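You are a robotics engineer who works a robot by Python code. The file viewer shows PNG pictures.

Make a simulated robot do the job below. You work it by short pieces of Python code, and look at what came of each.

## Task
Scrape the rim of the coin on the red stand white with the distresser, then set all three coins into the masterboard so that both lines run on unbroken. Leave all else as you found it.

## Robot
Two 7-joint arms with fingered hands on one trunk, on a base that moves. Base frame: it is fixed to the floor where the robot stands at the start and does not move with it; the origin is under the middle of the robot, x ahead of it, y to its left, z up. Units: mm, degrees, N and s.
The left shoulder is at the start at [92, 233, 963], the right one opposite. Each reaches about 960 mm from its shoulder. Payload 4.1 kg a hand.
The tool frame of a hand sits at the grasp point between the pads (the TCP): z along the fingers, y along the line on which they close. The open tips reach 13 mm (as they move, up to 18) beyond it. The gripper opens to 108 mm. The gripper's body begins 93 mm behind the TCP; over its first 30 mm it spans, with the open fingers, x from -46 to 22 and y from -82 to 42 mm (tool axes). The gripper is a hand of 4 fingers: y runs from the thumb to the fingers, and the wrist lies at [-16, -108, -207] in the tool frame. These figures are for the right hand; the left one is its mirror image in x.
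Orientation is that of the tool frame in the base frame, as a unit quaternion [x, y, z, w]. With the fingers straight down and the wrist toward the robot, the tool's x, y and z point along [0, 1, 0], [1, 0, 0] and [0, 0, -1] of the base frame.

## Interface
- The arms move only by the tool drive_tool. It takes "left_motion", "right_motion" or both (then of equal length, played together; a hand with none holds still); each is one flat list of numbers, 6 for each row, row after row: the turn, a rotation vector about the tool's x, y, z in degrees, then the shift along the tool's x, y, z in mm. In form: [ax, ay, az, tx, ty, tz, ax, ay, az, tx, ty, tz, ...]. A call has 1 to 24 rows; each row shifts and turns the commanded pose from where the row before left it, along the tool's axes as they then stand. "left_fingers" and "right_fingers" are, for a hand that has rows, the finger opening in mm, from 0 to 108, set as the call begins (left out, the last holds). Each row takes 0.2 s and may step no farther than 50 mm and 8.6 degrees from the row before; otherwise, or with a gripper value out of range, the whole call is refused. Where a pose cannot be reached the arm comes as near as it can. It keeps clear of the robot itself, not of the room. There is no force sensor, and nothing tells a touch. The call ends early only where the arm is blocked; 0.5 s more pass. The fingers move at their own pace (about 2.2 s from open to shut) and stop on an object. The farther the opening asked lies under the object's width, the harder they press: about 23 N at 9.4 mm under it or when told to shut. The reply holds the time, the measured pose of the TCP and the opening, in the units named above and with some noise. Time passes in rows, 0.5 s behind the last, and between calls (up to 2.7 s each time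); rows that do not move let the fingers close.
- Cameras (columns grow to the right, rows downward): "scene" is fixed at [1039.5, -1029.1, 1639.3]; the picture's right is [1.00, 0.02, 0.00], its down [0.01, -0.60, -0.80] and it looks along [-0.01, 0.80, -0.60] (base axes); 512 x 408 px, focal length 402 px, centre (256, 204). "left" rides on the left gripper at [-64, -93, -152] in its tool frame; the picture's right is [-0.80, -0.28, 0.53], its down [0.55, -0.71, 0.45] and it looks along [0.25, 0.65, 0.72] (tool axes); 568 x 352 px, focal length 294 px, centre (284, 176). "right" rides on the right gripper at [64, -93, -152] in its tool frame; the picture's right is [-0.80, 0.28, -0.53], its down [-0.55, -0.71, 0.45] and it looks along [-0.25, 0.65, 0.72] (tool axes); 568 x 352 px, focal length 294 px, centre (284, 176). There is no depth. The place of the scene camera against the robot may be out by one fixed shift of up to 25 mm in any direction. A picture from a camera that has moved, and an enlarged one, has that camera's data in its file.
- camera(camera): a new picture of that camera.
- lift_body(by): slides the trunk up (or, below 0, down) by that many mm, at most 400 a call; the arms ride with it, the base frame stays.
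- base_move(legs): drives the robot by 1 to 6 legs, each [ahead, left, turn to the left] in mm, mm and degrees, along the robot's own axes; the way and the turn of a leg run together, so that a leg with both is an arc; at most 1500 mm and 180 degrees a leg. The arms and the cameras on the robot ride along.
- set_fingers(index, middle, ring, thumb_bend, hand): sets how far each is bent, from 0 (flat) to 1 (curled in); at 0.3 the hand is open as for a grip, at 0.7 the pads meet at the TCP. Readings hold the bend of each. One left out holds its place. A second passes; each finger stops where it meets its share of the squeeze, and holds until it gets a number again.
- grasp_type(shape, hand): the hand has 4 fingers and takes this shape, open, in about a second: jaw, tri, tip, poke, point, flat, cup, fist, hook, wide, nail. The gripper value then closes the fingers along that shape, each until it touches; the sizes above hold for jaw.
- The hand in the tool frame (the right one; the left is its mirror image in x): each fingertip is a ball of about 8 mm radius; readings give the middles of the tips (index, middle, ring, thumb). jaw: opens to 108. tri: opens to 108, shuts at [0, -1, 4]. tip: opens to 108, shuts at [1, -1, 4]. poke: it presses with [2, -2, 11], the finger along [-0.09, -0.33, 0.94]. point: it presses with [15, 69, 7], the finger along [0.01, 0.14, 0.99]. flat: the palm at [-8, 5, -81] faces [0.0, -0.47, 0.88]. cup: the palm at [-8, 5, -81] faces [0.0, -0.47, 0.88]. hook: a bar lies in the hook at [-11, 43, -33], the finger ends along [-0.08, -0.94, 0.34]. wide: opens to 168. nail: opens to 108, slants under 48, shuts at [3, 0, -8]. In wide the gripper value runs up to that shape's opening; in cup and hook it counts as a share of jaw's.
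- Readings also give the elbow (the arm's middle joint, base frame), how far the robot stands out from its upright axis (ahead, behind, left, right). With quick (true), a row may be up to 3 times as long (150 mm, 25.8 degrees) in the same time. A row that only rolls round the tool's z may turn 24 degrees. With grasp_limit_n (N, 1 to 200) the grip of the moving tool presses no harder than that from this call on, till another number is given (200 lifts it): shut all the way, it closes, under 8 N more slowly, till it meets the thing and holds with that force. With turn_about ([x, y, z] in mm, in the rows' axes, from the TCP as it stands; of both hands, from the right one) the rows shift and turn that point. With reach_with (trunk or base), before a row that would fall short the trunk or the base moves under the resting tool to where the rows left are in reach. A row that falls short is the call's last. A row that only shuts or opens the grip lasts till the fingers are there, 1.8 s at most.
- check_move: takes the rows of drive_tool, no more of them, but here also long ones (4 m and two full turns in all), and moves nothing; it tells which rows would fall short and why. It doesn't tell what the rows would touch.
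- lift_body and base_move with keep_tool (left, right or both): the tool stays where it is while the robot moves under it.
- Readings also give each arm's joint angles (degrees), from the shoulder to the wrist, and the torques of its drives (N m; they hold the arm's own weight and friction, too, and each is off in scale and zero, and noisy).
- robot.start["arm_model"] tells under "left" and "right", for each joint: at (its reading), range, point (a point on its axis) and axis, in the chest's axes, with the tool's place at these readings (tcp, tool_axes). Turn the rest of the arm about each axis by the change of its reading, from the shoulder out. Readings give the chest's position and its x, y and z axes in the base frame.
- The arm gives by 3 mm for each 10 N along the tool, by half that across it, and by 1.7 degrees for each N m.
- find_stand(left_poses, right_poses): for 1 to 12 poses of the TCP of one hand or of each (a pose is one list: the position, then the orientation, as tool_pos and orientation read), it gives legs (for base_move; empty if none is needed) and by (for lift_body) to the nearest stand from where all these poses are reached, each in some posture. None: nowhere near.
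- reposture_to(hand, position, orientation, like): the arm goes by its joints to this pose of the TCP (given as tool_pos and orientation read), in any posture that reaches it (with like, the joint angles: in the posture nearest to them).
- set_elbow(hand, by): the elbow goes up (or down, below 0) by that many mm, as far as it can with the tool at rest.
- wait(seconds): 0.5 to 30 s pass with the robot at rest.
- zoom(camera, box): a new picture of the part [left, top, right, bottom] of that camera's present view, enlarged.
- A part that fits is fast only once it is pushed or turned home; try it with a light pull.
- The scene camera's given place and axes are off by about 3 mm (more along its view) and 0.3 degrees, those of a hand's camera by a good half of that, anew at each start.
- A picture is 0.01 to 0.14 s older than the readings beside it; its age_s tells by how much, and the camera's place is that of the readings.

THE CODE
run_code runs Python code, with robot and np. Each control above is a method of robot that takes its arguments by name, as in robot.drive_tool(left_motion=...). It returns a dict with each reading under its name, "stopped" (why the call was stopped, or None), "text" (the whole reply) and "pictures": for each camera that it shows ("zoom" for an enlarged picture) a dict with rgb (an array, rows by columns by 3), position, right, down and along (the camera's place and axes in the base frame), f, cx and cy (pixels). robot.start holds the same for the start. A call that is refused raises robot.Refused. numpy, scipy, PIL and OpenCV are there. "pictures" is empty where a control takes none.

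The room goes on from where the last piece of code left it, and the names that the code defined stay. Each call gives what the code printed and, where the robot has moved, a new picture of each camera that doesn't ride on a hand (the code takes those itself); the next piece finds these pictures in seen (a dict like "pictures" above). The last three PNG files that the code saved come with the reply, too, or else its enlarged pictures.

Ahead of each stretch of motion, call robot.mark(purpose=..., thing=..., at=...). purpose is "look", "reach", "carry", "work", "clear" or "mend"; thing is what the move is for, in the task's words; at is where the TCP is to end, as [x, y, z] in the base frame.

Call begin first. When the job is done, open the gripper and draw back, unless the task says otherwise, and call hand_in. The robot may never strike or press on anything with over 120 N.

Request:
begin()

```text
The code runs in /workdir/runs/start0.
time: 0.0
left_tool_pos: [616.0, 130.1, 1041.5]
left_orientation: [0.707, 0.708, 0.0, 0.0]
left_gripper_width: 107.5
left_shape: jaw
left_bend: [0.3, 0.3, 0.3, 0.3]
left_fingertips: [[-8.7, 61.2, 3.4], [9.8, 61.7, 4.0], [27.6, 62.1, -0.6], [7.1, -61.2, 1.8]]
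left_joint angles: [88.0, 47.8, -35.8, 112.0, 71.8, -115.4, 70.4]
left_joint torques: [12.94, 6.99, 9.99, -3.87, -1.03, 0.36, 0.0]
left_elbow: [432.2, 404.9, 1031.2]
right_tool_pos: [537.2, -360.9, 957.0]
right_orientation: [0.706, 0.708, -0.001, 0.0]
right_gripper_width: 107.6
right_shape: jaw
right_bend: [0.3, 0.3, 0.3, 0.3]
right_fingertips: [[8.8, 60.1, 3.9], [-10.4, 61.3, 3.5], [-27.3, 61.6, -0.3], [-7.3, -60.7, 2.0]]
right_joint angles: [52.6, 85.9, -15.5, 129.9, 83.5, -93.3, 55.5]
right_joint torques: [12.33, 15.78, 11.08, -2.72, -1.54, 0.38, -0.01]
right_elbow: [221.9, -593.1, 996.5]
trunk travel left (down, up): [-450.0, 490.0]
robot x, y, heading: [-0.1, 2.8, 0.2]
stands out: [698.0, 289.0, 478.0, 670.0]
chest position: [4.0, -0.3, 943.6]
chest axes: [[1.0, 0.0, -0.0038], [0.0, 1.0, 0.001], [0.0038, -0.001, 1.0]]
at 0 s; pictures: scene
```

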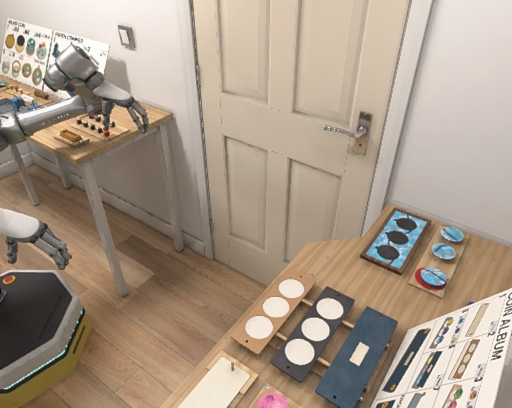

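```python
import numpy as np, cv2
from PIL import Image
print(robot.start.keys())
print({k:v for k,v in robot.start['pictures']['scene'].items() if k!='rgb'})
print(robot.start['arm_model'])
def save(p,name,scale=1):
    im=Image.fromarray(p['rgb'] if isinstance(p,dict) else p)
    if scale!=1: im=im.resize((int(im.width*scale),int(im.height*scale)),Image.LANCZOS)
    im.save(name)
r=robot.zoom(camera='scene',box=[345,190,495,310]); z1=r['pictures']['zoom']; save(z1,'z1.png',2); print(z1['rgb'].shape)
r=robot.zoom(camera='scene',box=[170,240,380,408]); save(r['pictures']['zoom'],'z2.png',2)
r=robot.zoom(camera='scene',box=[342,272,512,408]); save(r['pictures']['zoom'],'z3.png',2)
```

```text
dict_keys(['stopped', 'text', 'time', 'left_tool_pos', 'left_orientation', 'left_gripper_width', 'left_shape', 'left_bend', 'left_fingertips', 'left_joint angles', 'left_joint torques', 'left_elbow', 'right_tool_pos', 'right_orientation', 'right_gripper_width', 'right_shape', 'right_bend', 'right_fingertips', 'right_joint angles', 'right_joint torques', 'right_elbow', 'trunk travel left (down, up)', 'robot x, y, heading', 'stands out', 'chest position', 'chest axes', 'pictures', 'arm_model'])
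{'position': array([ 1039.5, -1029.1,  1639.3]), 'right': array([0.9999, 0.0169, 0.    ]), 'down': array([ 0.0102, -0.6042, -0.7968]), 'along': array([-0.0135,  0.7966, -0.6043]), 'f': 402.3, 'cx': 256.0, 'cy': 204.0, 'age_s': 0.125}
{'left': {'at': [87.97, 47.84, -35.84, 111.95, 71.79, -115.45, 70.43], 'range': [[-66.0, 170.0], [-23.0, 147.0], [-147.0, 147.0], [2.0, 144.0], [-164.0, 164.0], [-115.0, 115.0], [-172.0, 172.0]], 'point': [[66.4, 166.6, 0.4], [88.1, 234.0, 20.4], [186.7, 291.0, 34.7], [427.3, 401.4, 87.5], [454.1, 317.7, 154.0], [498.4, 148.7, 309.3], [531.8, 148.6, 265.6]], 'axis': [[0.0011, -0.9556, -0.2945], [0.0317, -0.2944, 0.9552], [-0.8592, -0.4962, -0.1244], [0.3953, -0.4898, -0.777], [0.0201, 0.8504, -0.5258], [-0.7487, -0.3357, -0.5716], [-0.6069, 0.0005, 0.7948]], 'slides': [False, False, False, False, False, False, False], 'tcp': [608.0, 132.3, 103.0], 'tool_axes': [[-0.0004, 1.0, -0.001], [1.0, 0.0004, 0.0064], [0.0064, -0.001, -1.0]]}, 'right': {'at': [52.63, 85.91, -15.54, 129.93, 83.55, -93.27, 55.5], 'range': [[-66.0, 170.0], [-23.0, 147.0], [-147.0, 147.0], [2.0, 144.0], [-164.0, 164.0], [-115.0, 115.0], [-172.0, 172.0]], 'point': [[66.4, -164.7, 0.7], [83.6, -235.7, 9.0], [116.8, -345.5, 16.7], [218.6, -592.8, 52.4], [285.1, -523.3, 106.2], [420.8, -375.2, 225.8], [454.2, -375.2, 182.1]], 'axis': [[-0.0011, -0.955, 0.2965], [-0.604, -0.2356, -0.7613], [0.2882, -0.9552, 0.067], [-0.5541, -0.1093, 0.8253], [0.4139, 0.8239, 0.387], [0.6554, -0.5648, 0.5015], [0.6071, -0.001, -0.7946]], 'slides': [False, False, False, False, False, False, False], 'tcp': [530.4, -359.3, 19.5], 'tool_axes': [[-0.0009, 1.0, -0.0019], [1.0, 0.001, 0.0067], [0.0067, -0.0019, -1.0]]}}
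(408, 512, 3)
at 0 s; pictures: z1.png, z2.png, z3.png
```

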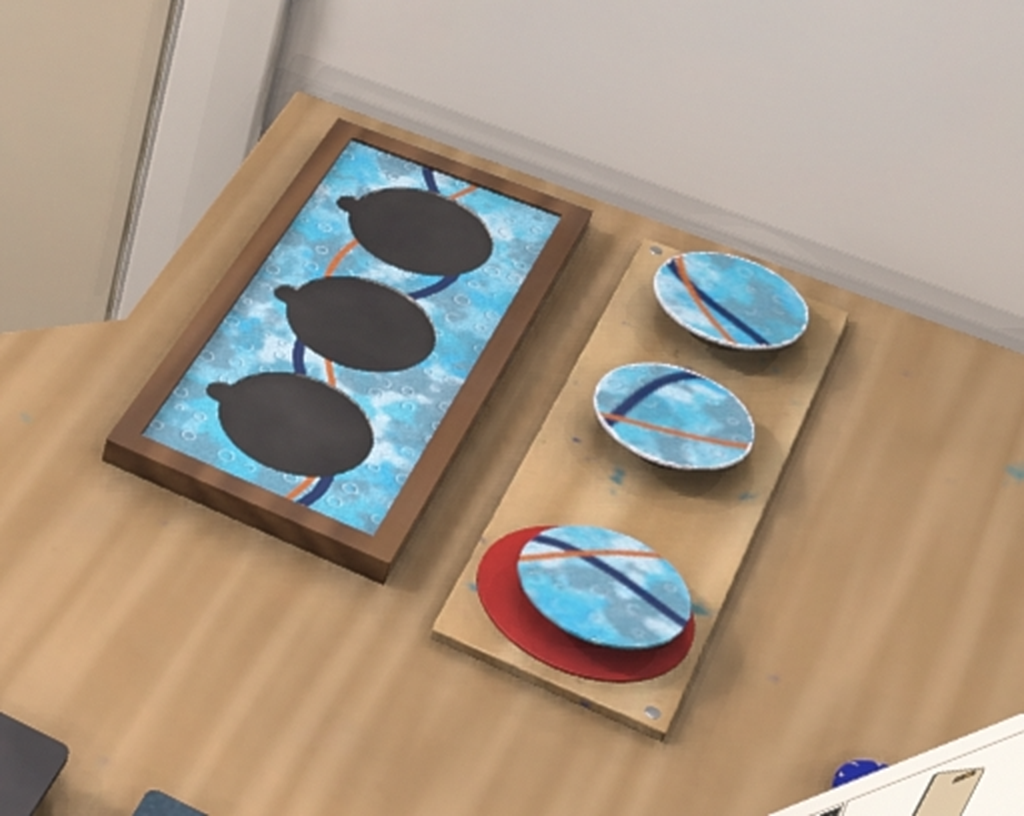

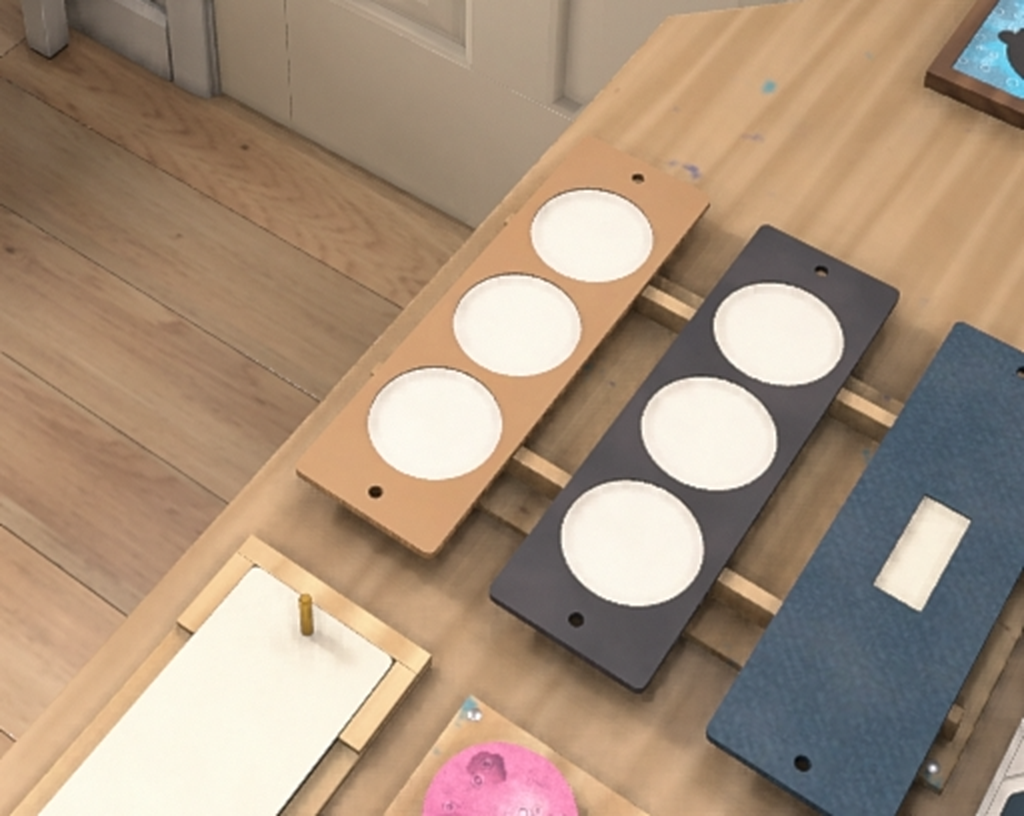

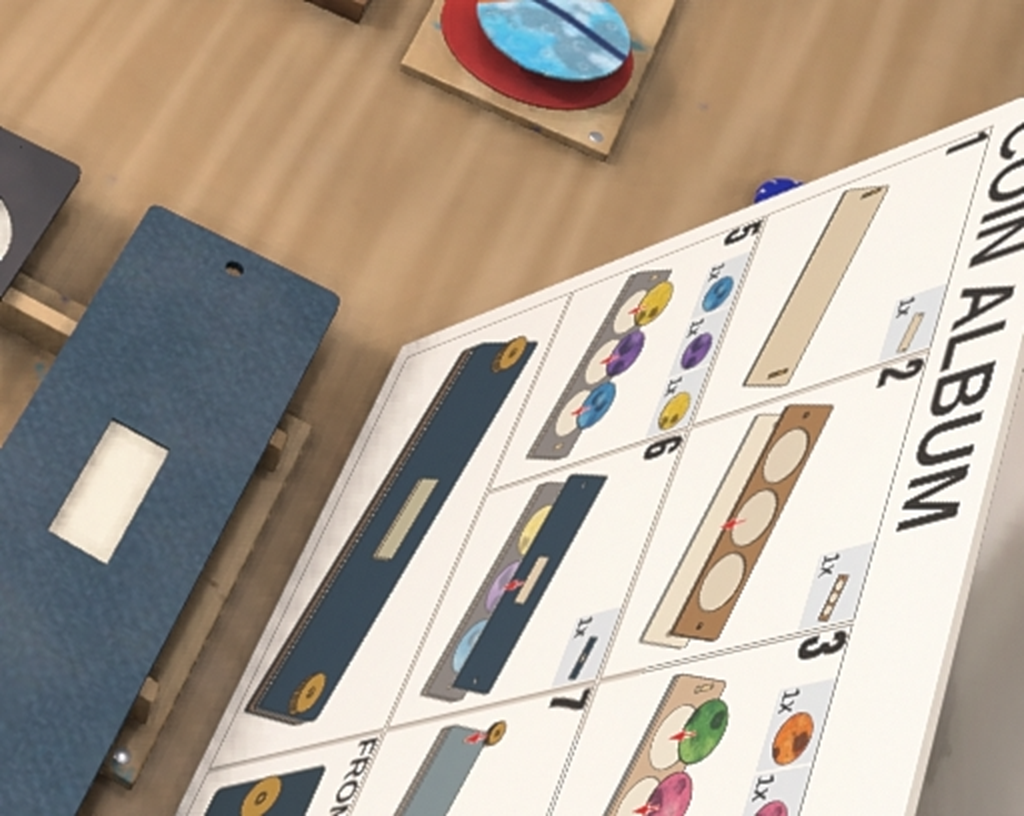

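```python
L0=robot.camera(camera='left')['pictures']['left']; R0=robot.camera(camera='right')['pictures']['right']
save(L0,'l.png',2); save(R0,'r.png',2)
r=robot.zoom(camera='scene',box=[0,0,190,180]); save(r['pictures']['zoom'],'z2.png',2)
for p in (L0,R0): print({k:v for k,v in p.items() if k!='rgb'})
```

```text
{'position': array([ 525. ,   65.3, 1193.9]), 'right': array([-0.2836, -0.7969, -0.5334]), 'down': array([-0.7052,  0.5502, -0.4473]), 'along': array([ 0.6499,  0.2493, -0.718 ]), 'f': 294.2, 'cx': 284.0, 'cy': 176.0, 'age_s': 0.125}
{'position': array([ 445.8, -297.1, 1108.7]), 'right': array([ 0.2855, -0.7969,  0.5324]), 'down': array([-0.7048, -0.551 , -0.4468]), 'along': array([ 0.6495, -0.2476, -0.719 ]), 'f': 294.2, 'cx': 284.0, 'cy': 176.0, 'age_s': 0.12}
at 0 s; pictures: l.png, r.png, z2.png
```

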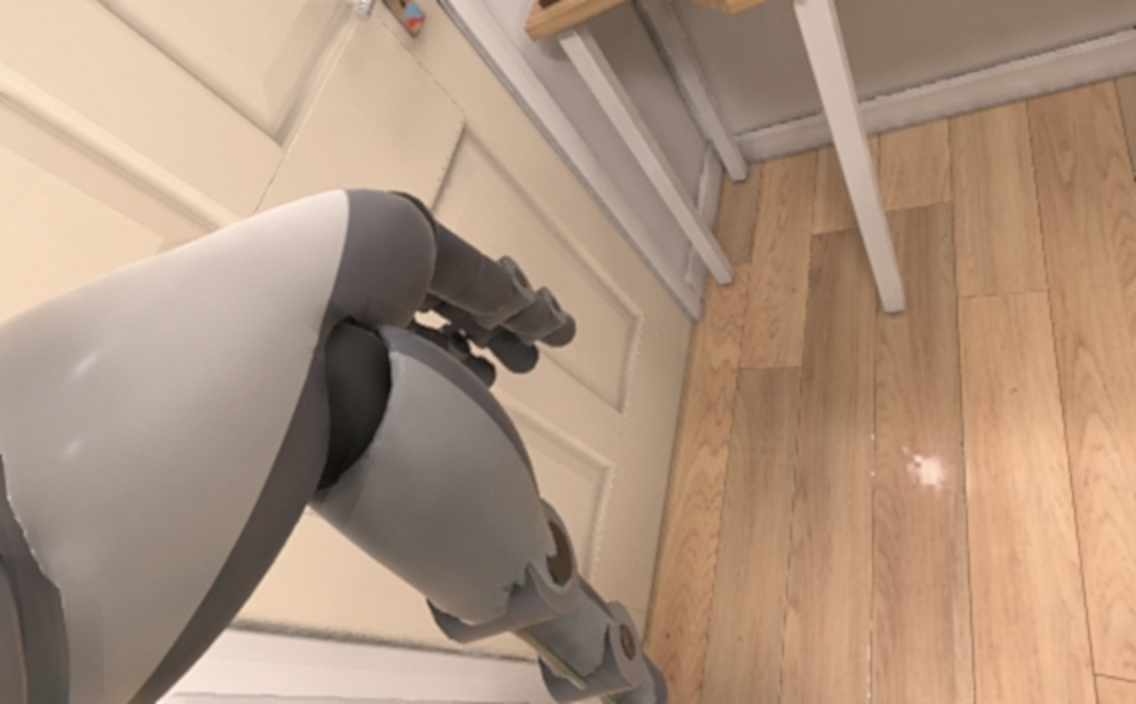

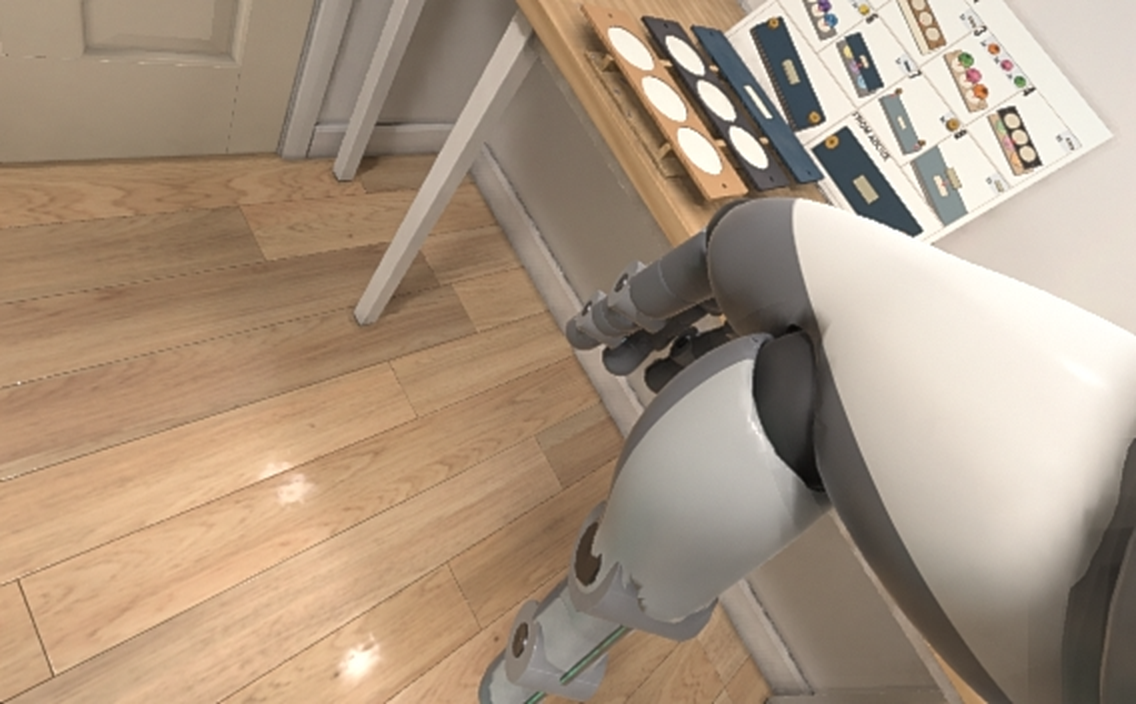

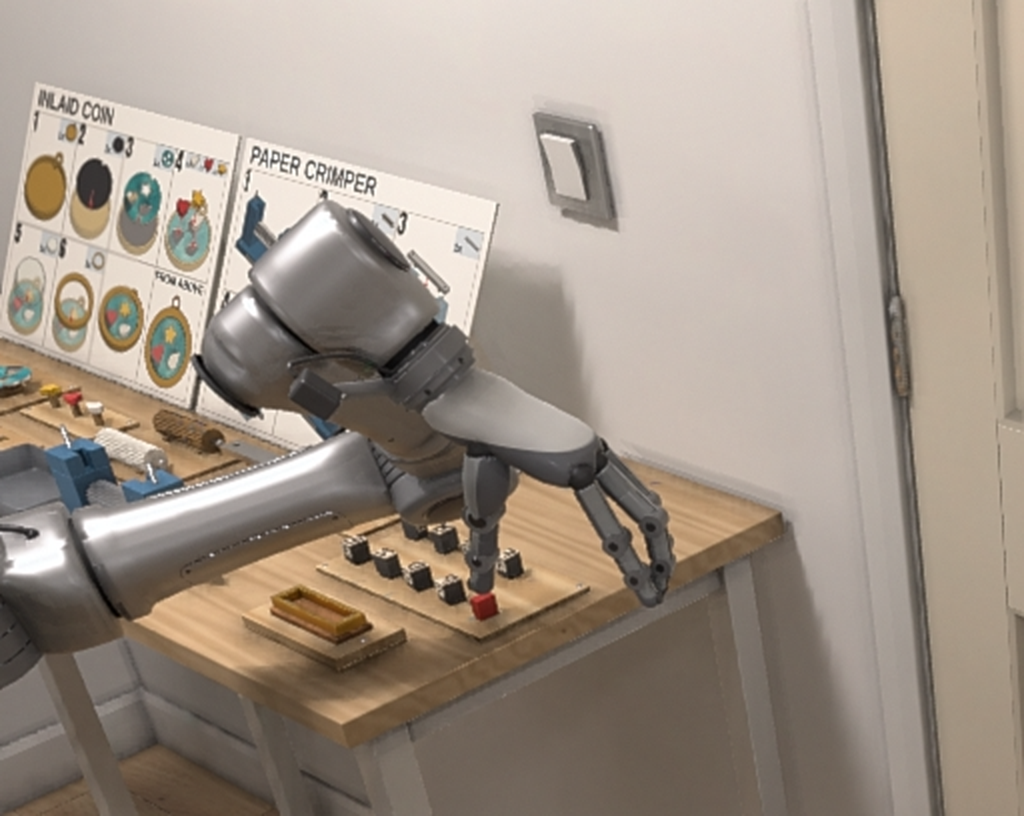

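```python
from scipy.spatial.transform import Rotation as Rot
def ray(p,u,v):
    d=np.array(p['along'])+np.array(p['right'])*(u-p['cx'])/p['f']+np.array(p['down'])*(v-p['cy'])/p['f']
    return np.array(p['position'],float),d/np.linalg.norm(d)
def onz(p,u,v,z):
    o,d=ray(p,u,v); return o+d*(z-o[2])/d[2]
def proj(p,X):
    X=np.atleast_2d(X)-np.array(p['position']); M=np.array([p['right'],p['down'],p['along']]).T
    c=X@np.linalg.inv(M).T
    return np.stack([p['cx']+p['f']*c[:,0]/c[:,2],p['cy']+p['f']*c[:,1]/c[:,2]],1).squeeze()
def tri(obs):
    A=np.zeros((3,3));b=np.zeros(3);rs=[]
    for p,u,v in obs:
        o,d=ray(p,u,v);P=np.eye(3)-np.outer(d,d);A+=P;b+=P@o;rs.append((o,P))
    X=np.linalg.solve(A,b)
    return X,[round(np.linalg.norm(P@(X-o)),1) for o,P in rs]
def zoom(cam,box): return robot.zoom(camera=cam,box=box)['pictures']['zoom']
np.set_printoptions(precision=1,suppress=True,linewidth=160)
S0=robot.start['pictures']['scene']
za=zoom('scene',[440,275,500,323]); save(za,'a.png',2)
zb=zoom('right',[270,0,430,110]); save(zb,'b.png',2)
zc=zoom('left',[240,0,400,100]); save(zc,'c.png',2)
for z in (za,zb,zc): print(z['rgb'].shape,{k:v for k,v in z.items() if k!='rgb'})
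```

```text
(408, 512, 3) {'position': array([ 1039.5, -1029.1,  1639.3]), 'right': array([1., 0., 0.]), 'down': array([ 0. , -0.6, -0.8]), 'along': array([-0. ,  0.8, -0.6]), 'f': 3419.6, 'cx': -1563.0, 'cy': -603.5, 'age_s': 0.125}
(352, 568, 3) {'position': array([ 445.8, -297.1, 1108.7]), 'right': array([ 0.3, -0.8,  0.5]), 'down': array([-0.7, -0.6, -0.4]), 'along': array([ 0.6, -0.2, -0.7]), 'f': 941.6, 'cx': 72.8, 'cy': 563.2, 'age_s': 0.12}
(352, 568, 3) {'position': array([ 525. ,   65.3, 1193.9]), 'right': array([-0.3, -0.8, -0.5]), 'down': array([-0.7,  0.6, -0.4]), 'along': array([ 0.6,  0.2, -0.7]), 'f': 1035.7, 'cx': 157.3, 'cy': 619.5, 'age_s': 0.125}
at 0 s; pictures: a.png, b.png, c.png
```

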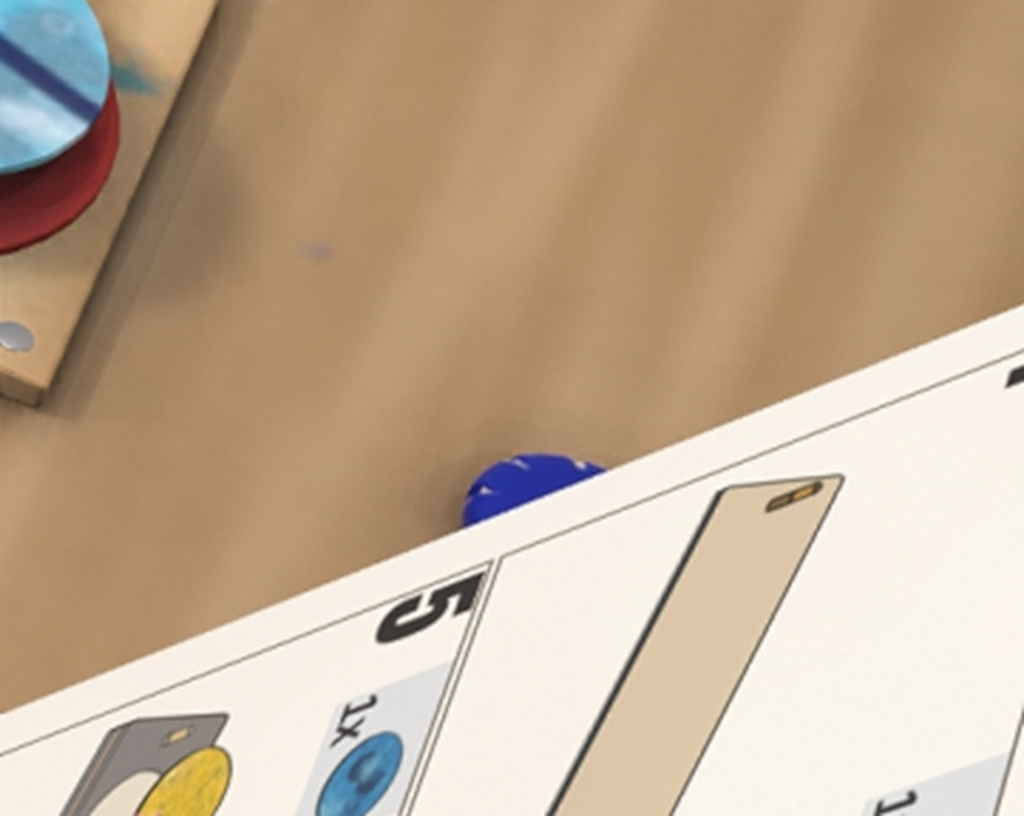

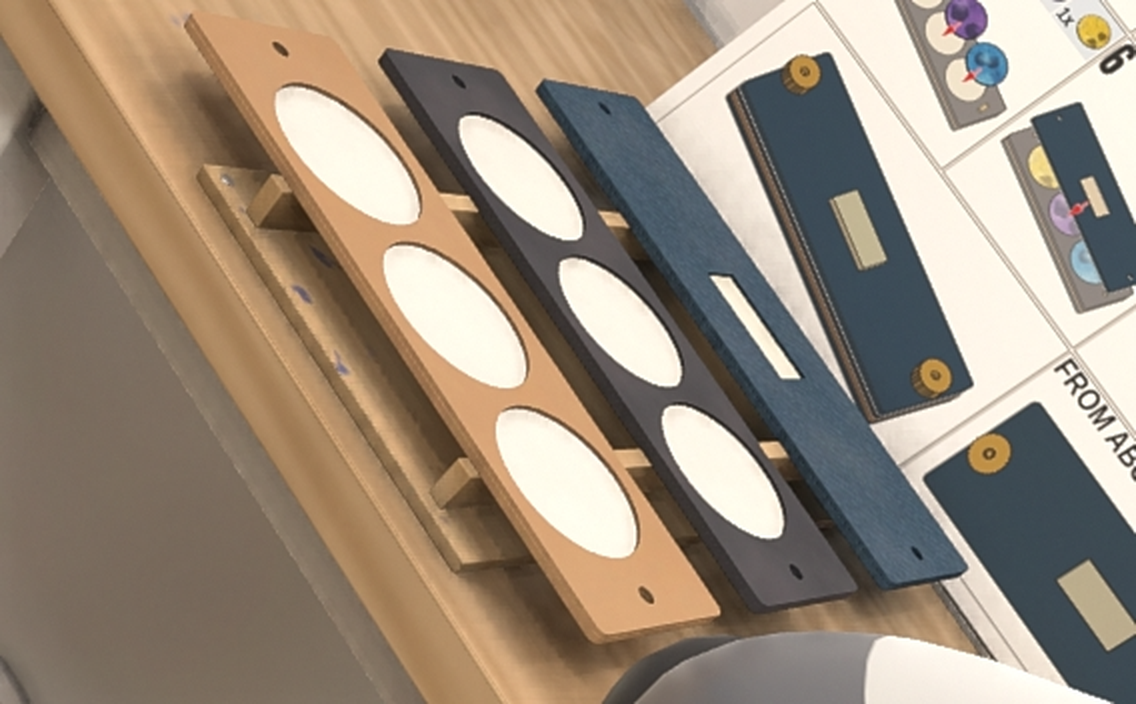

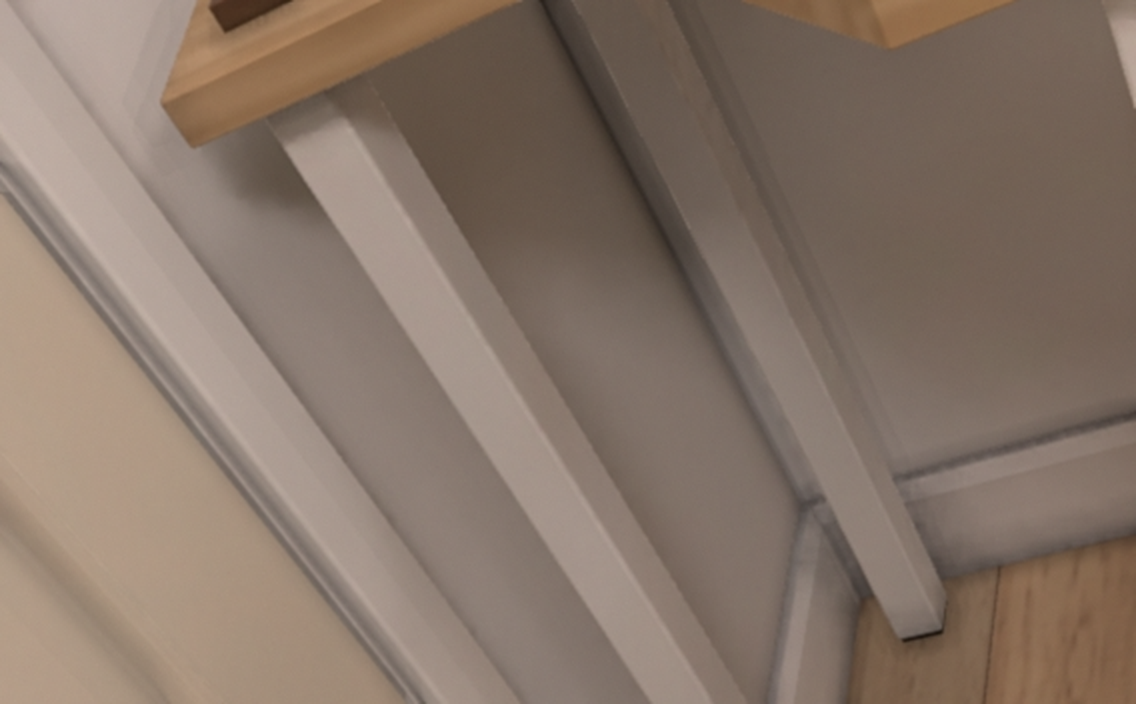

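```python
z2=zoom('scene',[170,240,380,408])
pairs=[((637,178),(281,49)),((376,492),(646,595)),((821,271),(459,82)),((576,620),(796,572)),((802,763),(917,553))]
for a,b in pairs:
    print(tri([(z2,a[0]/2,a[1]/2),(zb,b[0]/2,b[1]/2)]))
print('corner',tri([(z1,300/2,93/2),(zc,162/2,100/2)]))
print('frame corner',tri([(z1,339/2,119/2),(zc,210/2,10/2)]))
for z in (850,):
  for n,(u,v) in dict(corner=(300,93),inner=(128,320),f1=(339,119),f2=(592,209),f3=(387,566),f4=(106,444),h1=(421,231),h2=(361,324),h3=(296,424),c1=(731,300),c2=(674,415),c3=(604,586),red=(585,603),p1=(645,240),p2=(848,312),p3=(665,733),p4=(433,631),blue=(865,780)).items():
    print(n,onz(z1,u/2,v/2,z))
```

```text
(array([1146. , -288.9,  833. ]), [np.float64(2.1), np.float64(2.1)])
(array([1010.3, -483.9,  832. ]), [np.float64(1.4), np.float64(1.4)])
(array([1238.4, -350.3,  831.2]), [np.float64(1.6), np.float64(1.6)])
(array([1101.9, -546.3,  830.4]), [np.float64(1.7), np.float64(1.7)])
(array([1194. , -608.7,  829.2]), [np.float64(1.8), np.float64(1.8)])
corner (array([1473.2,   71.4,  808.7]), [np.float64(2.5), np.float64(2.5)])
frame corner (array([1480.5,   34.1,  820.8]), [np.float64(2.8), np.float64(2.8)])
corner [1453.5   20.4  850. ]
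inner [1339.5 -143.5  850. ]
f1 [1466.9    0.3  850. ]
f2 [1564.2  -64.7  850. ]
f3 [1412.3 -285.2  850. ]
f4 [1315.7 -219.6  850. ]
h1 [1482.5  -81.6  850. ]
h2 [1439.2 -144.4  850. ]
h3 [1396.2 -206.6  850. ]
c1 [1604.1 -126.1  850. ]
c2 [1553.9 -198.6  850. ]
c3 [1493.2 -294.3  850. ]
red [1483.  -303.2  850. ]
p1 [1580.7  -86.1  850. ]
p2 [1651.7 -133.1  850. ]
p3 [1491.5 -366.2  850. ]
p4 [1420.7 -318.4  850. ]
blue [1555.7 -386.4  850. ]
at 0 s; pictures: 011_zoom.png
```

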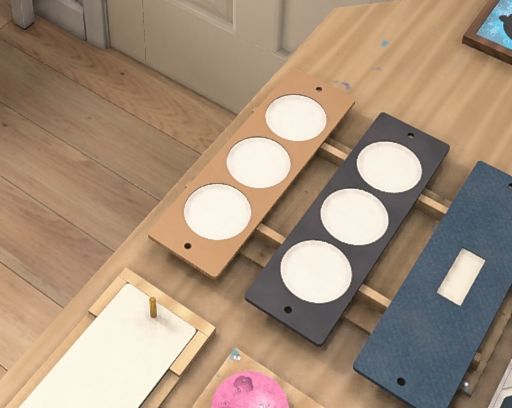

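```python
def ortho(p,z,x0,x1,y0,y1,s=1.0,ang=0,org=(0,0)):
    # image: up = +x', left = +y'
    H=int((x1-x0)*s);W=int((y1-y0)*s)
    rr,cc=np.mgrid[0:H,0:W]
    xl=x1-rr/s; yl=y1-cc/s
    c,sn=np.cos(np.radians(ang)),np.sin(np.radians(ang))
    X=np.stack([org[0]+c*xl-sn*yl,org[1]+sn*xl+c*yl,np.full_like(xl,z,dtype=float)],-1).reshape(-1,3)
    uv=proj(p,X).reshape(H,W,2).astype(np.float32)
    return cv2.remap(p['rgb'],uv[...,0],uv[...,1],cv2.INTER_CUBIC)
def grid(im,x0,x1,y0,y1,s,step):
    im=im.copy()
    for x in np.arange(np.ceil(x0/step)*step,x1,step):
        r=int((x1-x)*s); cv2.line(im,(0,r),(im.shape[1],r),(0,255,0),1); cv2.putText(im,str(int(x)),(2,r-2),0,0.4,(255,0,0),1)
    for y in np.arange(np.ceil(y0/step)*step,y1,step):
        c=int((y1-y)*s); cv2.line(im,(c,0),(c,im.shape[0]),(0,255,0),1); cv2.putText(im,str(int(y)),(c+2,12),0,0.4,(255,0,0),1)
    return im
a=(-400,2000,-900,1500); s=0.4
save(grid(ortho(S0,805,*a,s),*a,s,200),'a.png')
save(grid(ortho(S0,0,*a,s),*a,s,200),'b.png')
a=(1300,1750,-400,100); s=2
save(grid(ortho(z1,820,*a,s),*a,s,50),'c.png')
```

```text
at 0 s; pictures: a.png, b.png, c.png
```

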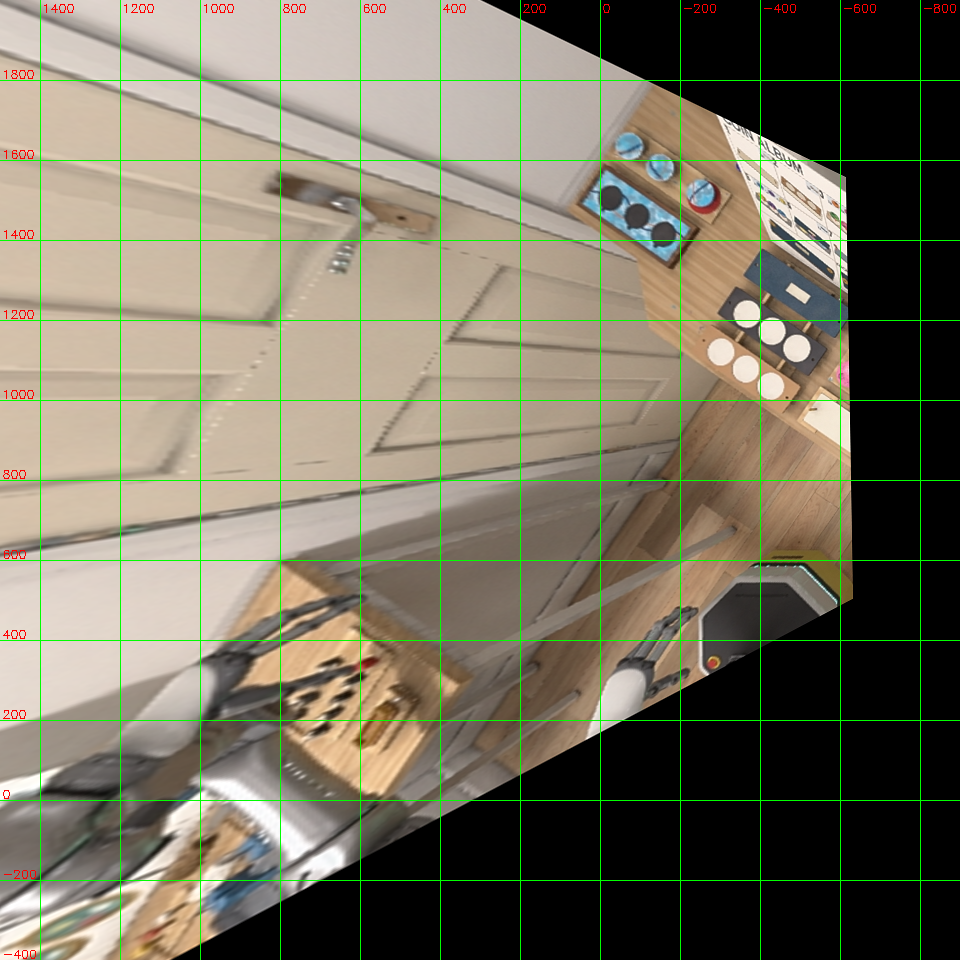

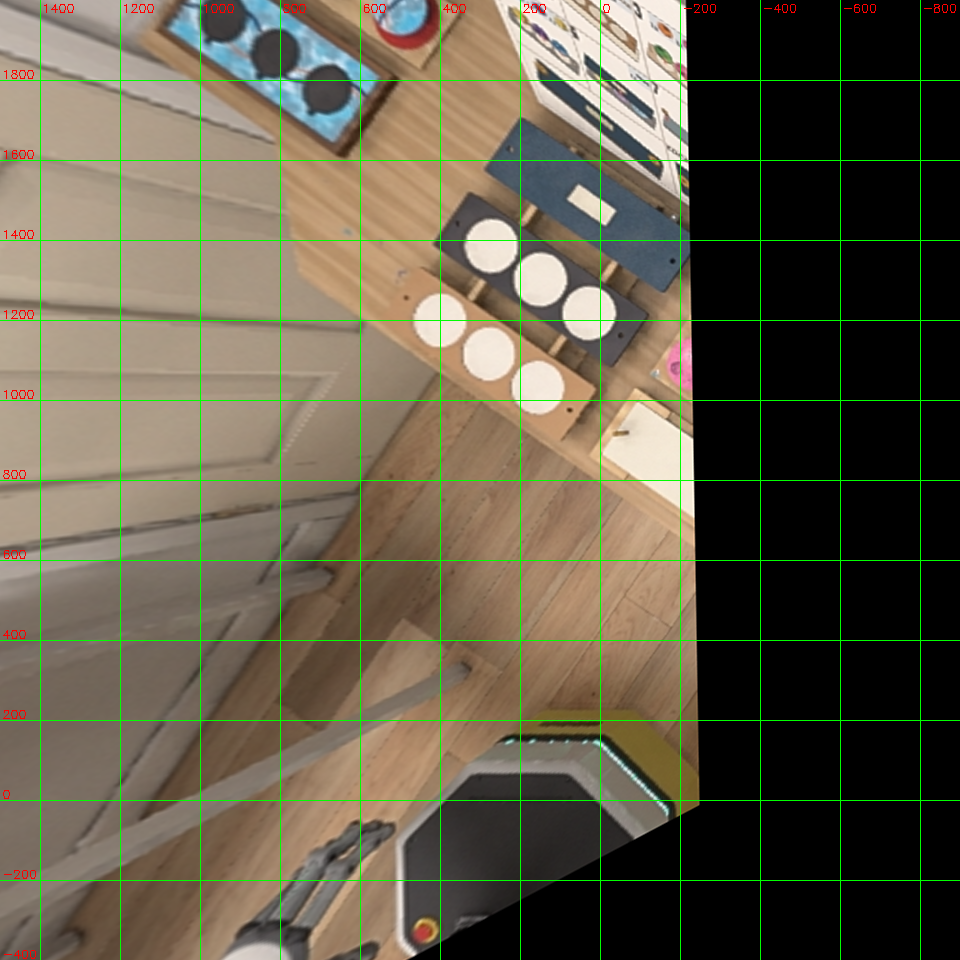

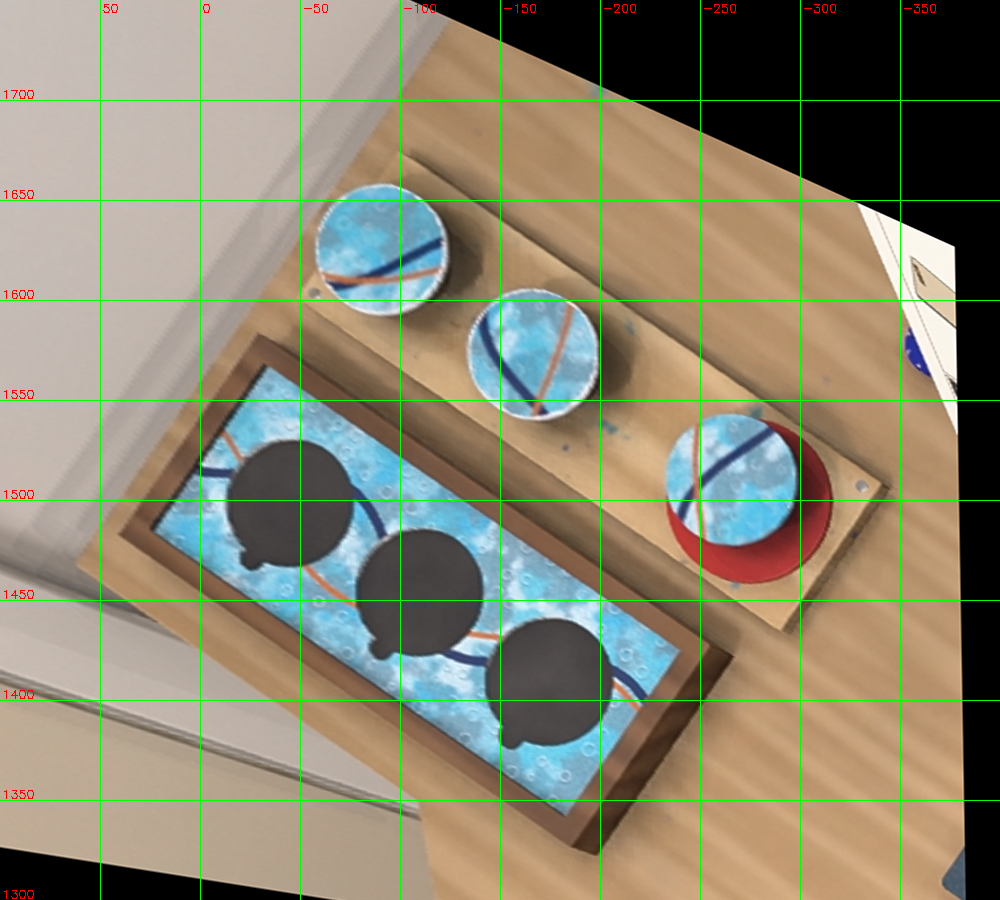

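```python
ANG=-34.5
ca,sa=np.cos(np.radians(ANG)),np.sin(np.radians(ANG))
RT=np.array([[ca,-sa,0],[sa,ca,0],[0,0,1]])
def T2B(p): return RT@np.array(p,float)
def B2T(p): return RT.T@np.array(p,float)
zB=zoom('scene',[355,203,440,276]); zC=zoom('scene',[400,220,480,300])
save(zB,'a.png',2); save(zC,'b.png',2)
zD=zoom('scene',[408,258,456,298]); save(zD,'c.png',2)
# door handle & wall
for (u,v) in [(325,128),(360,130),(362,118),(360,152)]:
    o,d=ray(S0,u,v); o=B2T(o); d=B2T(d)
    print([(vv,(o+d*(vv-o[1])/d[1]).round()) for vv in (880,940)])
for (u,v) in [(215,263),(265,287),(180,251),(123,295)]:
    print(B2T(onz(S0,u,v,0)))
print('legs',B2T(onz(L0,891/2,308/2,0)),B2T(onz(L0,725/2,280/2,0)),B2T(onz(L0,738/2,180/2,0)),B2T(onz(R0,365/2,322/2,0)),B2T(onz(R0,342/2,180/2,0)))
print('walls',B2T(onz(L0,1000/2,100/2,0)),B2T(onz(L0,697/2,320/2,0)),B2T(onz(L0,660/2,550/2,0)),B2T(onz(R0,100/2,158/2,0)),B2T(onz(R0,400/2,150/2,0)),B2T(onz(R0,560/2,325/2,0)))
```

```text
[(880, array([ 913.,  880., 1025.])), (940, array([885., 940., 992.]))]
[(880, array([1034.,  880., 1053.])), (940, array([1013.,  940., 1022.]))]
[(880, array([1034.,  880., 1094.])), (940, array([1013.,  940., 1065.]))]
[(880, array([1047.,  880.,  977.])), (940, array([1026.,  940.,  942.]))]
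[316.8 917.1   0. ]
[646.7 935.5   0. ]
[ 87.4 873.    0. ]
[ 76.6 463.    0. ]
legs [1105.   498.8    0. ] [1228.2  868.2    0. ] [1552.4  869.1    0. ] [1105.6  484.1    0. ] [1221.3  851.4    0. ]
walls [1613.7  286.6    0. ] [1118.3  927.7    0. ] [556.2 933.    0. ] [778.5 942.3   0. ] [1419.   931.7    0. ] [1601.6  337.1    0. ]
at 0 s; pictures: a.png, b.png, c.png
```

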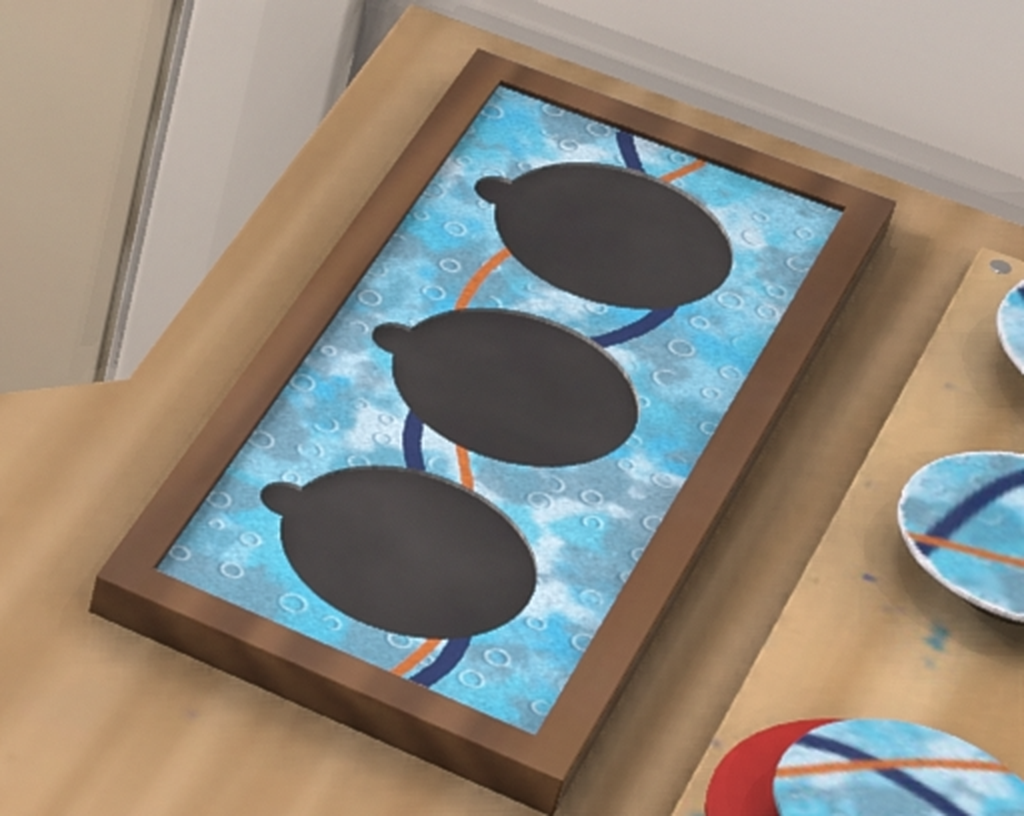

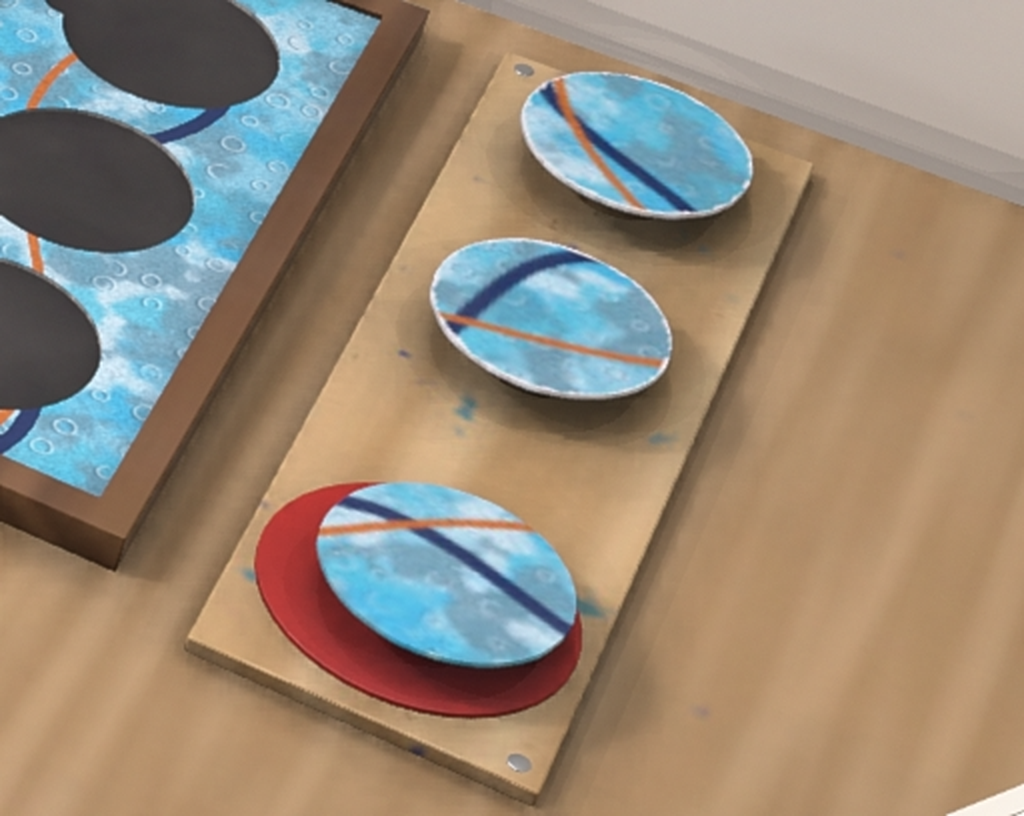

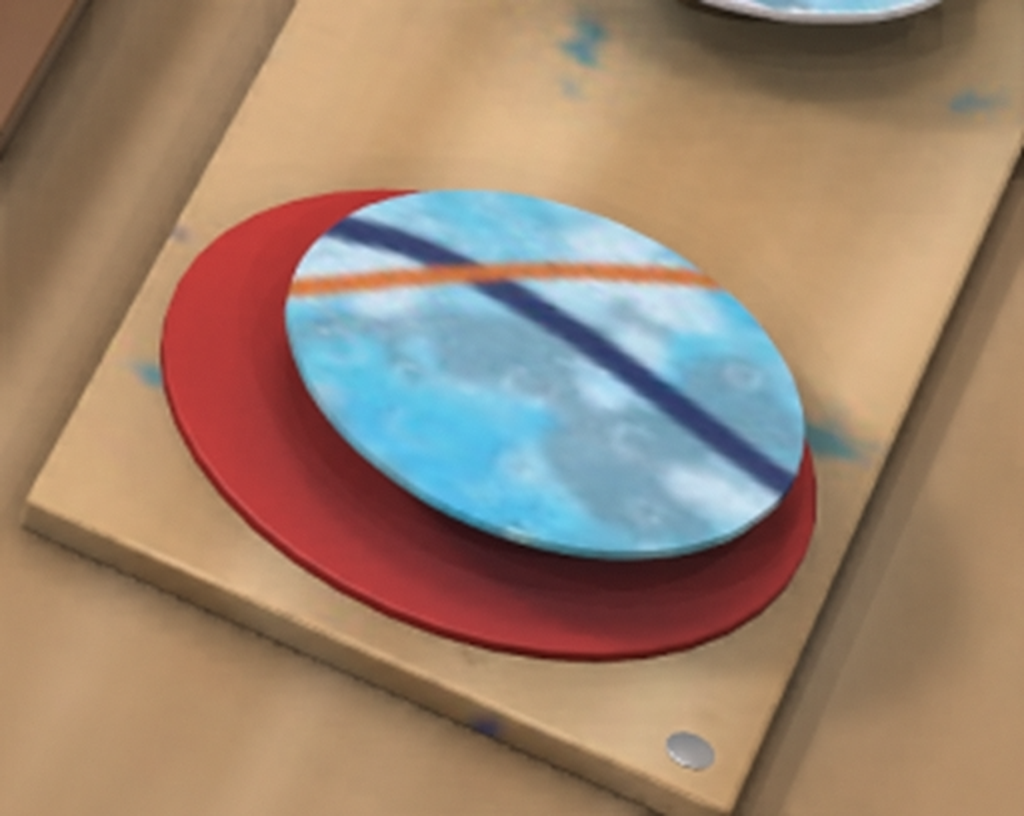

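```python
a=(1185,1335,595,885); s=3.5
ob=ortho(zB,820,*a,s,ang=ANG); save(ob,'a.png')
a2=(1325,1475,560,890)
oc=ortho(zC,830,*a2,s,ang=ANG); save(oc,'b.png')
```

```text
at 0 s; pictures: a.png, b.png
```

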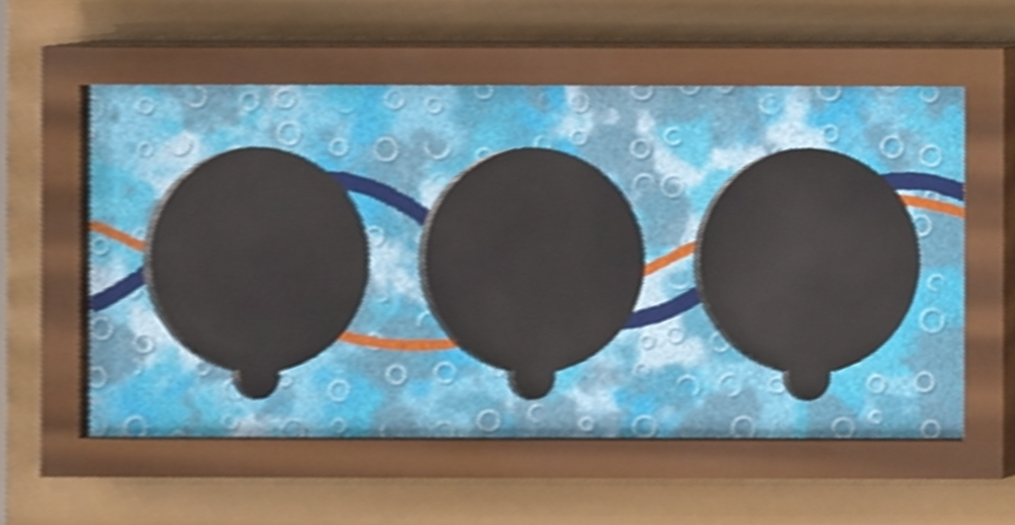

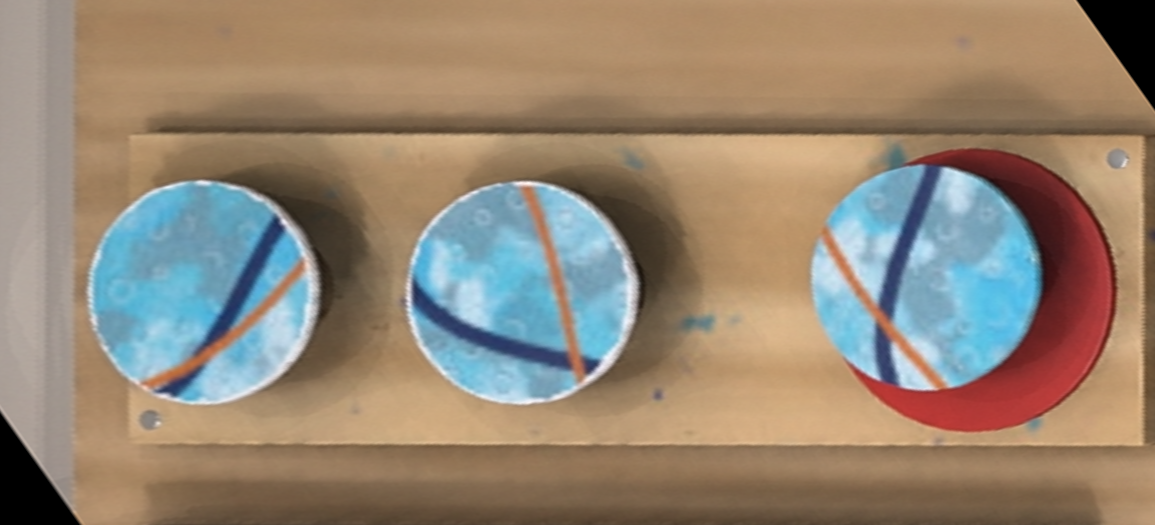

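```python
from scipy.optimize import least_squares
AM=robot.start['arm_model']
def fk(side,q):
    m=AM[side]; R=np.eye(3); t=np.zeros(3); pts=[]
    for i in range(7):
        p=np.array(m['point'][i]); ax=np.array(m['axis'][i]); ax=ax/np.linalg.norm(ax)
        pts.append(R@p+t)
        Ri=Rot.from_rotvec(ax*np.radians(q[i]-m['at'][i])).as_matrix()
        t=R@(p-Ri@p)+t; R=R@Ri
    return R@np.array(m['tcp'])+t, R@np.array(m['tool_axes']).T, np.array(pts)
def Rz(a): return Rot.from_euler('z',a,degrees=True).as_matrix()
def Rx(a): return Rot.from_euler('x',a,degrees=True).as_matrix()
def Ry(a): return Rot.from_euler('y',a,degrees=True).as_matrix()
RD=np.array([[0,1,0],[1,0,0],[0,0,-1.]]).T
def Rdown(psi,tx=0,ty=0): return Rz(psi)@RD@Rx(tx)@Ry(ty)   # in table frame
def ik(side,P,R,stand,q0,w=0.02):
    # stand: (u,v,head,chest z), P,R in table frame
    Rc=Rz(stand[2]); c=np.array([stand[0],stand[1],stand[3]])+Rc@np.array([4,0,0])
    Pl=Rc.T@(np.array(P)-c); Rl=Rc.T@R
    rg=np.array(AM[side]['range']); q0=np.clip(q0,rg[:,0]+1,rg[:,1]-1)
    def f(q):
        p,r,_=fk(side,q)
        return np.r_[p-Pl,np.degrees(Rot.from_matrix(r@Rl.T).as_rotvec())*4,w*(q-q0)]
    s=least_squares(f,q0,bounds=(rg[:,0],rg[:,1]))
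    p,r,pts=fk(side,s.x)
    return s.x,np.linalg.norm(s.fun[:6]),(Rc@pts.T).T+c
qR=np.array(AM['right']['at']); qL=np.array(AM['left']['at'])
for stand in [(780,430,5,1200),(780,430,5,1300),(800,470,15,1250)]:
    print(stand); q=qR
    for name,P,psi in [('dist',(1505,585,820),20),('c3',(1395,619,835),0),('h2',(1260,732,825),74),('c2',(1391,735,835),150),('h1',(1260,812,825),20),('c1',(1392,825,835),15),('h3a',(1260,653,825),90),('h3',(1260,653,825),170)]:
        q,e,pts=ik('right',P,Rdown(psi),stand,q); print(name,q.round(),round(e,1),pts[3].round())
print(robot.check_move(right_motion=[0,0,0,0,100,0])['text'])
print('poster',B2T(tri([(S0,409,329),(R0,728/2,33/2)])[0]),tri([(S0,409,329),(R0,728/2,33/2)])[1])
```

```text
(780, 430, 5, 1200)
dist [ 61.  12. -67.  71.  29. -65.  60.] 0.0 [1226.  245. 1031.]
c3 [ 56.   4. -67.  84.  16. -93.  85.] 0.0 [1194.  280.  991.]
h2 [ 61.   6. -76.  92.  42. -59.  30.] 0.0 [1212.  283. 1018.]
c2 [ 82. -15. -48.  21.  91. -83. -99.] 46.4 [1182.  443. 1133.]
h1 [ 53. -23. -66.  64.   5. -84.  71.] 0.0 [1095.  432.  981.]
c1 [  88.  -23. -101.   34.   62.  -55.   82.] 0.7 [1141.  483. 1126.]
h3a [  94.   18. -117.  100.   43.  -14.   55.] 0.0 [1271.  267. 1231.]
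h3 [ 103.   -7. -147.   52.   15.   70.   38.] 0.0 [1212.  420. 1226.]
(780, 430, 5, 1300)
dist [ 56.   5. -70.  55.  24. -52.  60.] 0.0 [1197.  275. 1092.]
c3 [ 48.   0. -69.  71.   8. -81.  84.] 0.0 [1155.  291. 1047.]
h2 [ 58.   3. -85.  80.  38. -45.  31.] 0.0 [1193.  291. 1092.]
c2 [  74.  -17.  -56.   21.   91.  -73. -103.] 66.6 [1170.  435. 1185.]
h1 [ 52. -23. -79.  50.  10. -70.  80.] 0.0 [1089.  432. 1075.]
c1 [  78.  -23. -112.   33.   55.  -45.   92.] 26.7 [1136.  465. 1173.]
h3a [  84.   12. -122.   87.   26.   -8.   66.] 0.0 [1262.  282. 1248.]
h3 [  83.  -13. -147.   27.    3.   76.   41.] 0.1 [1191.  412. 1194.]
(800, 470, 15, 1250)
dist [ 47.  27. -62.  87.  21. -68.  64.] 0.0 [1253.  231. 1031.]
c3 [ 41.  17. -62.  98.   7. -96.  85.] 0.0 [1212.  278.  982.]
h2 [ 50.  20. -77. 104.  31. -59.  37.] 0.0 [1251.  283. 1027.]
c2 [ 71.  -4. -44.  28.  85. -89. -98.] 0.2 [1242.  477. 1132.]
h1 [ 26. -21. -50.  76. -22. -85.  55.] 0.0 [1037.  462.  941.]
c1 [ 46. -19. -39.  55. -12. -75.  58.] 0.0 [1122.  493. 1005.]
h3a [ 31.  20. -53. 112.  42. -73.  -4.] 0.0 [1169.  231.  947.]
h3 [  48.   11.  -49.   85.   83. -102.  -82.] 0.0 [1231.  336. 1012.]
every row is in reach
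right fingertips at the last pose, as now bent (base frame): [[698.0, -351.0, 955.0], [699.0, -370.0, 955.0], [699.0, -388.0, 959.0], [576.0, -367.0, 957.0]]
poster [1397.7  427.5  824.2] [np.float64(0.9), np.float64(0.9)]
at 0 s; pictures: scene
```

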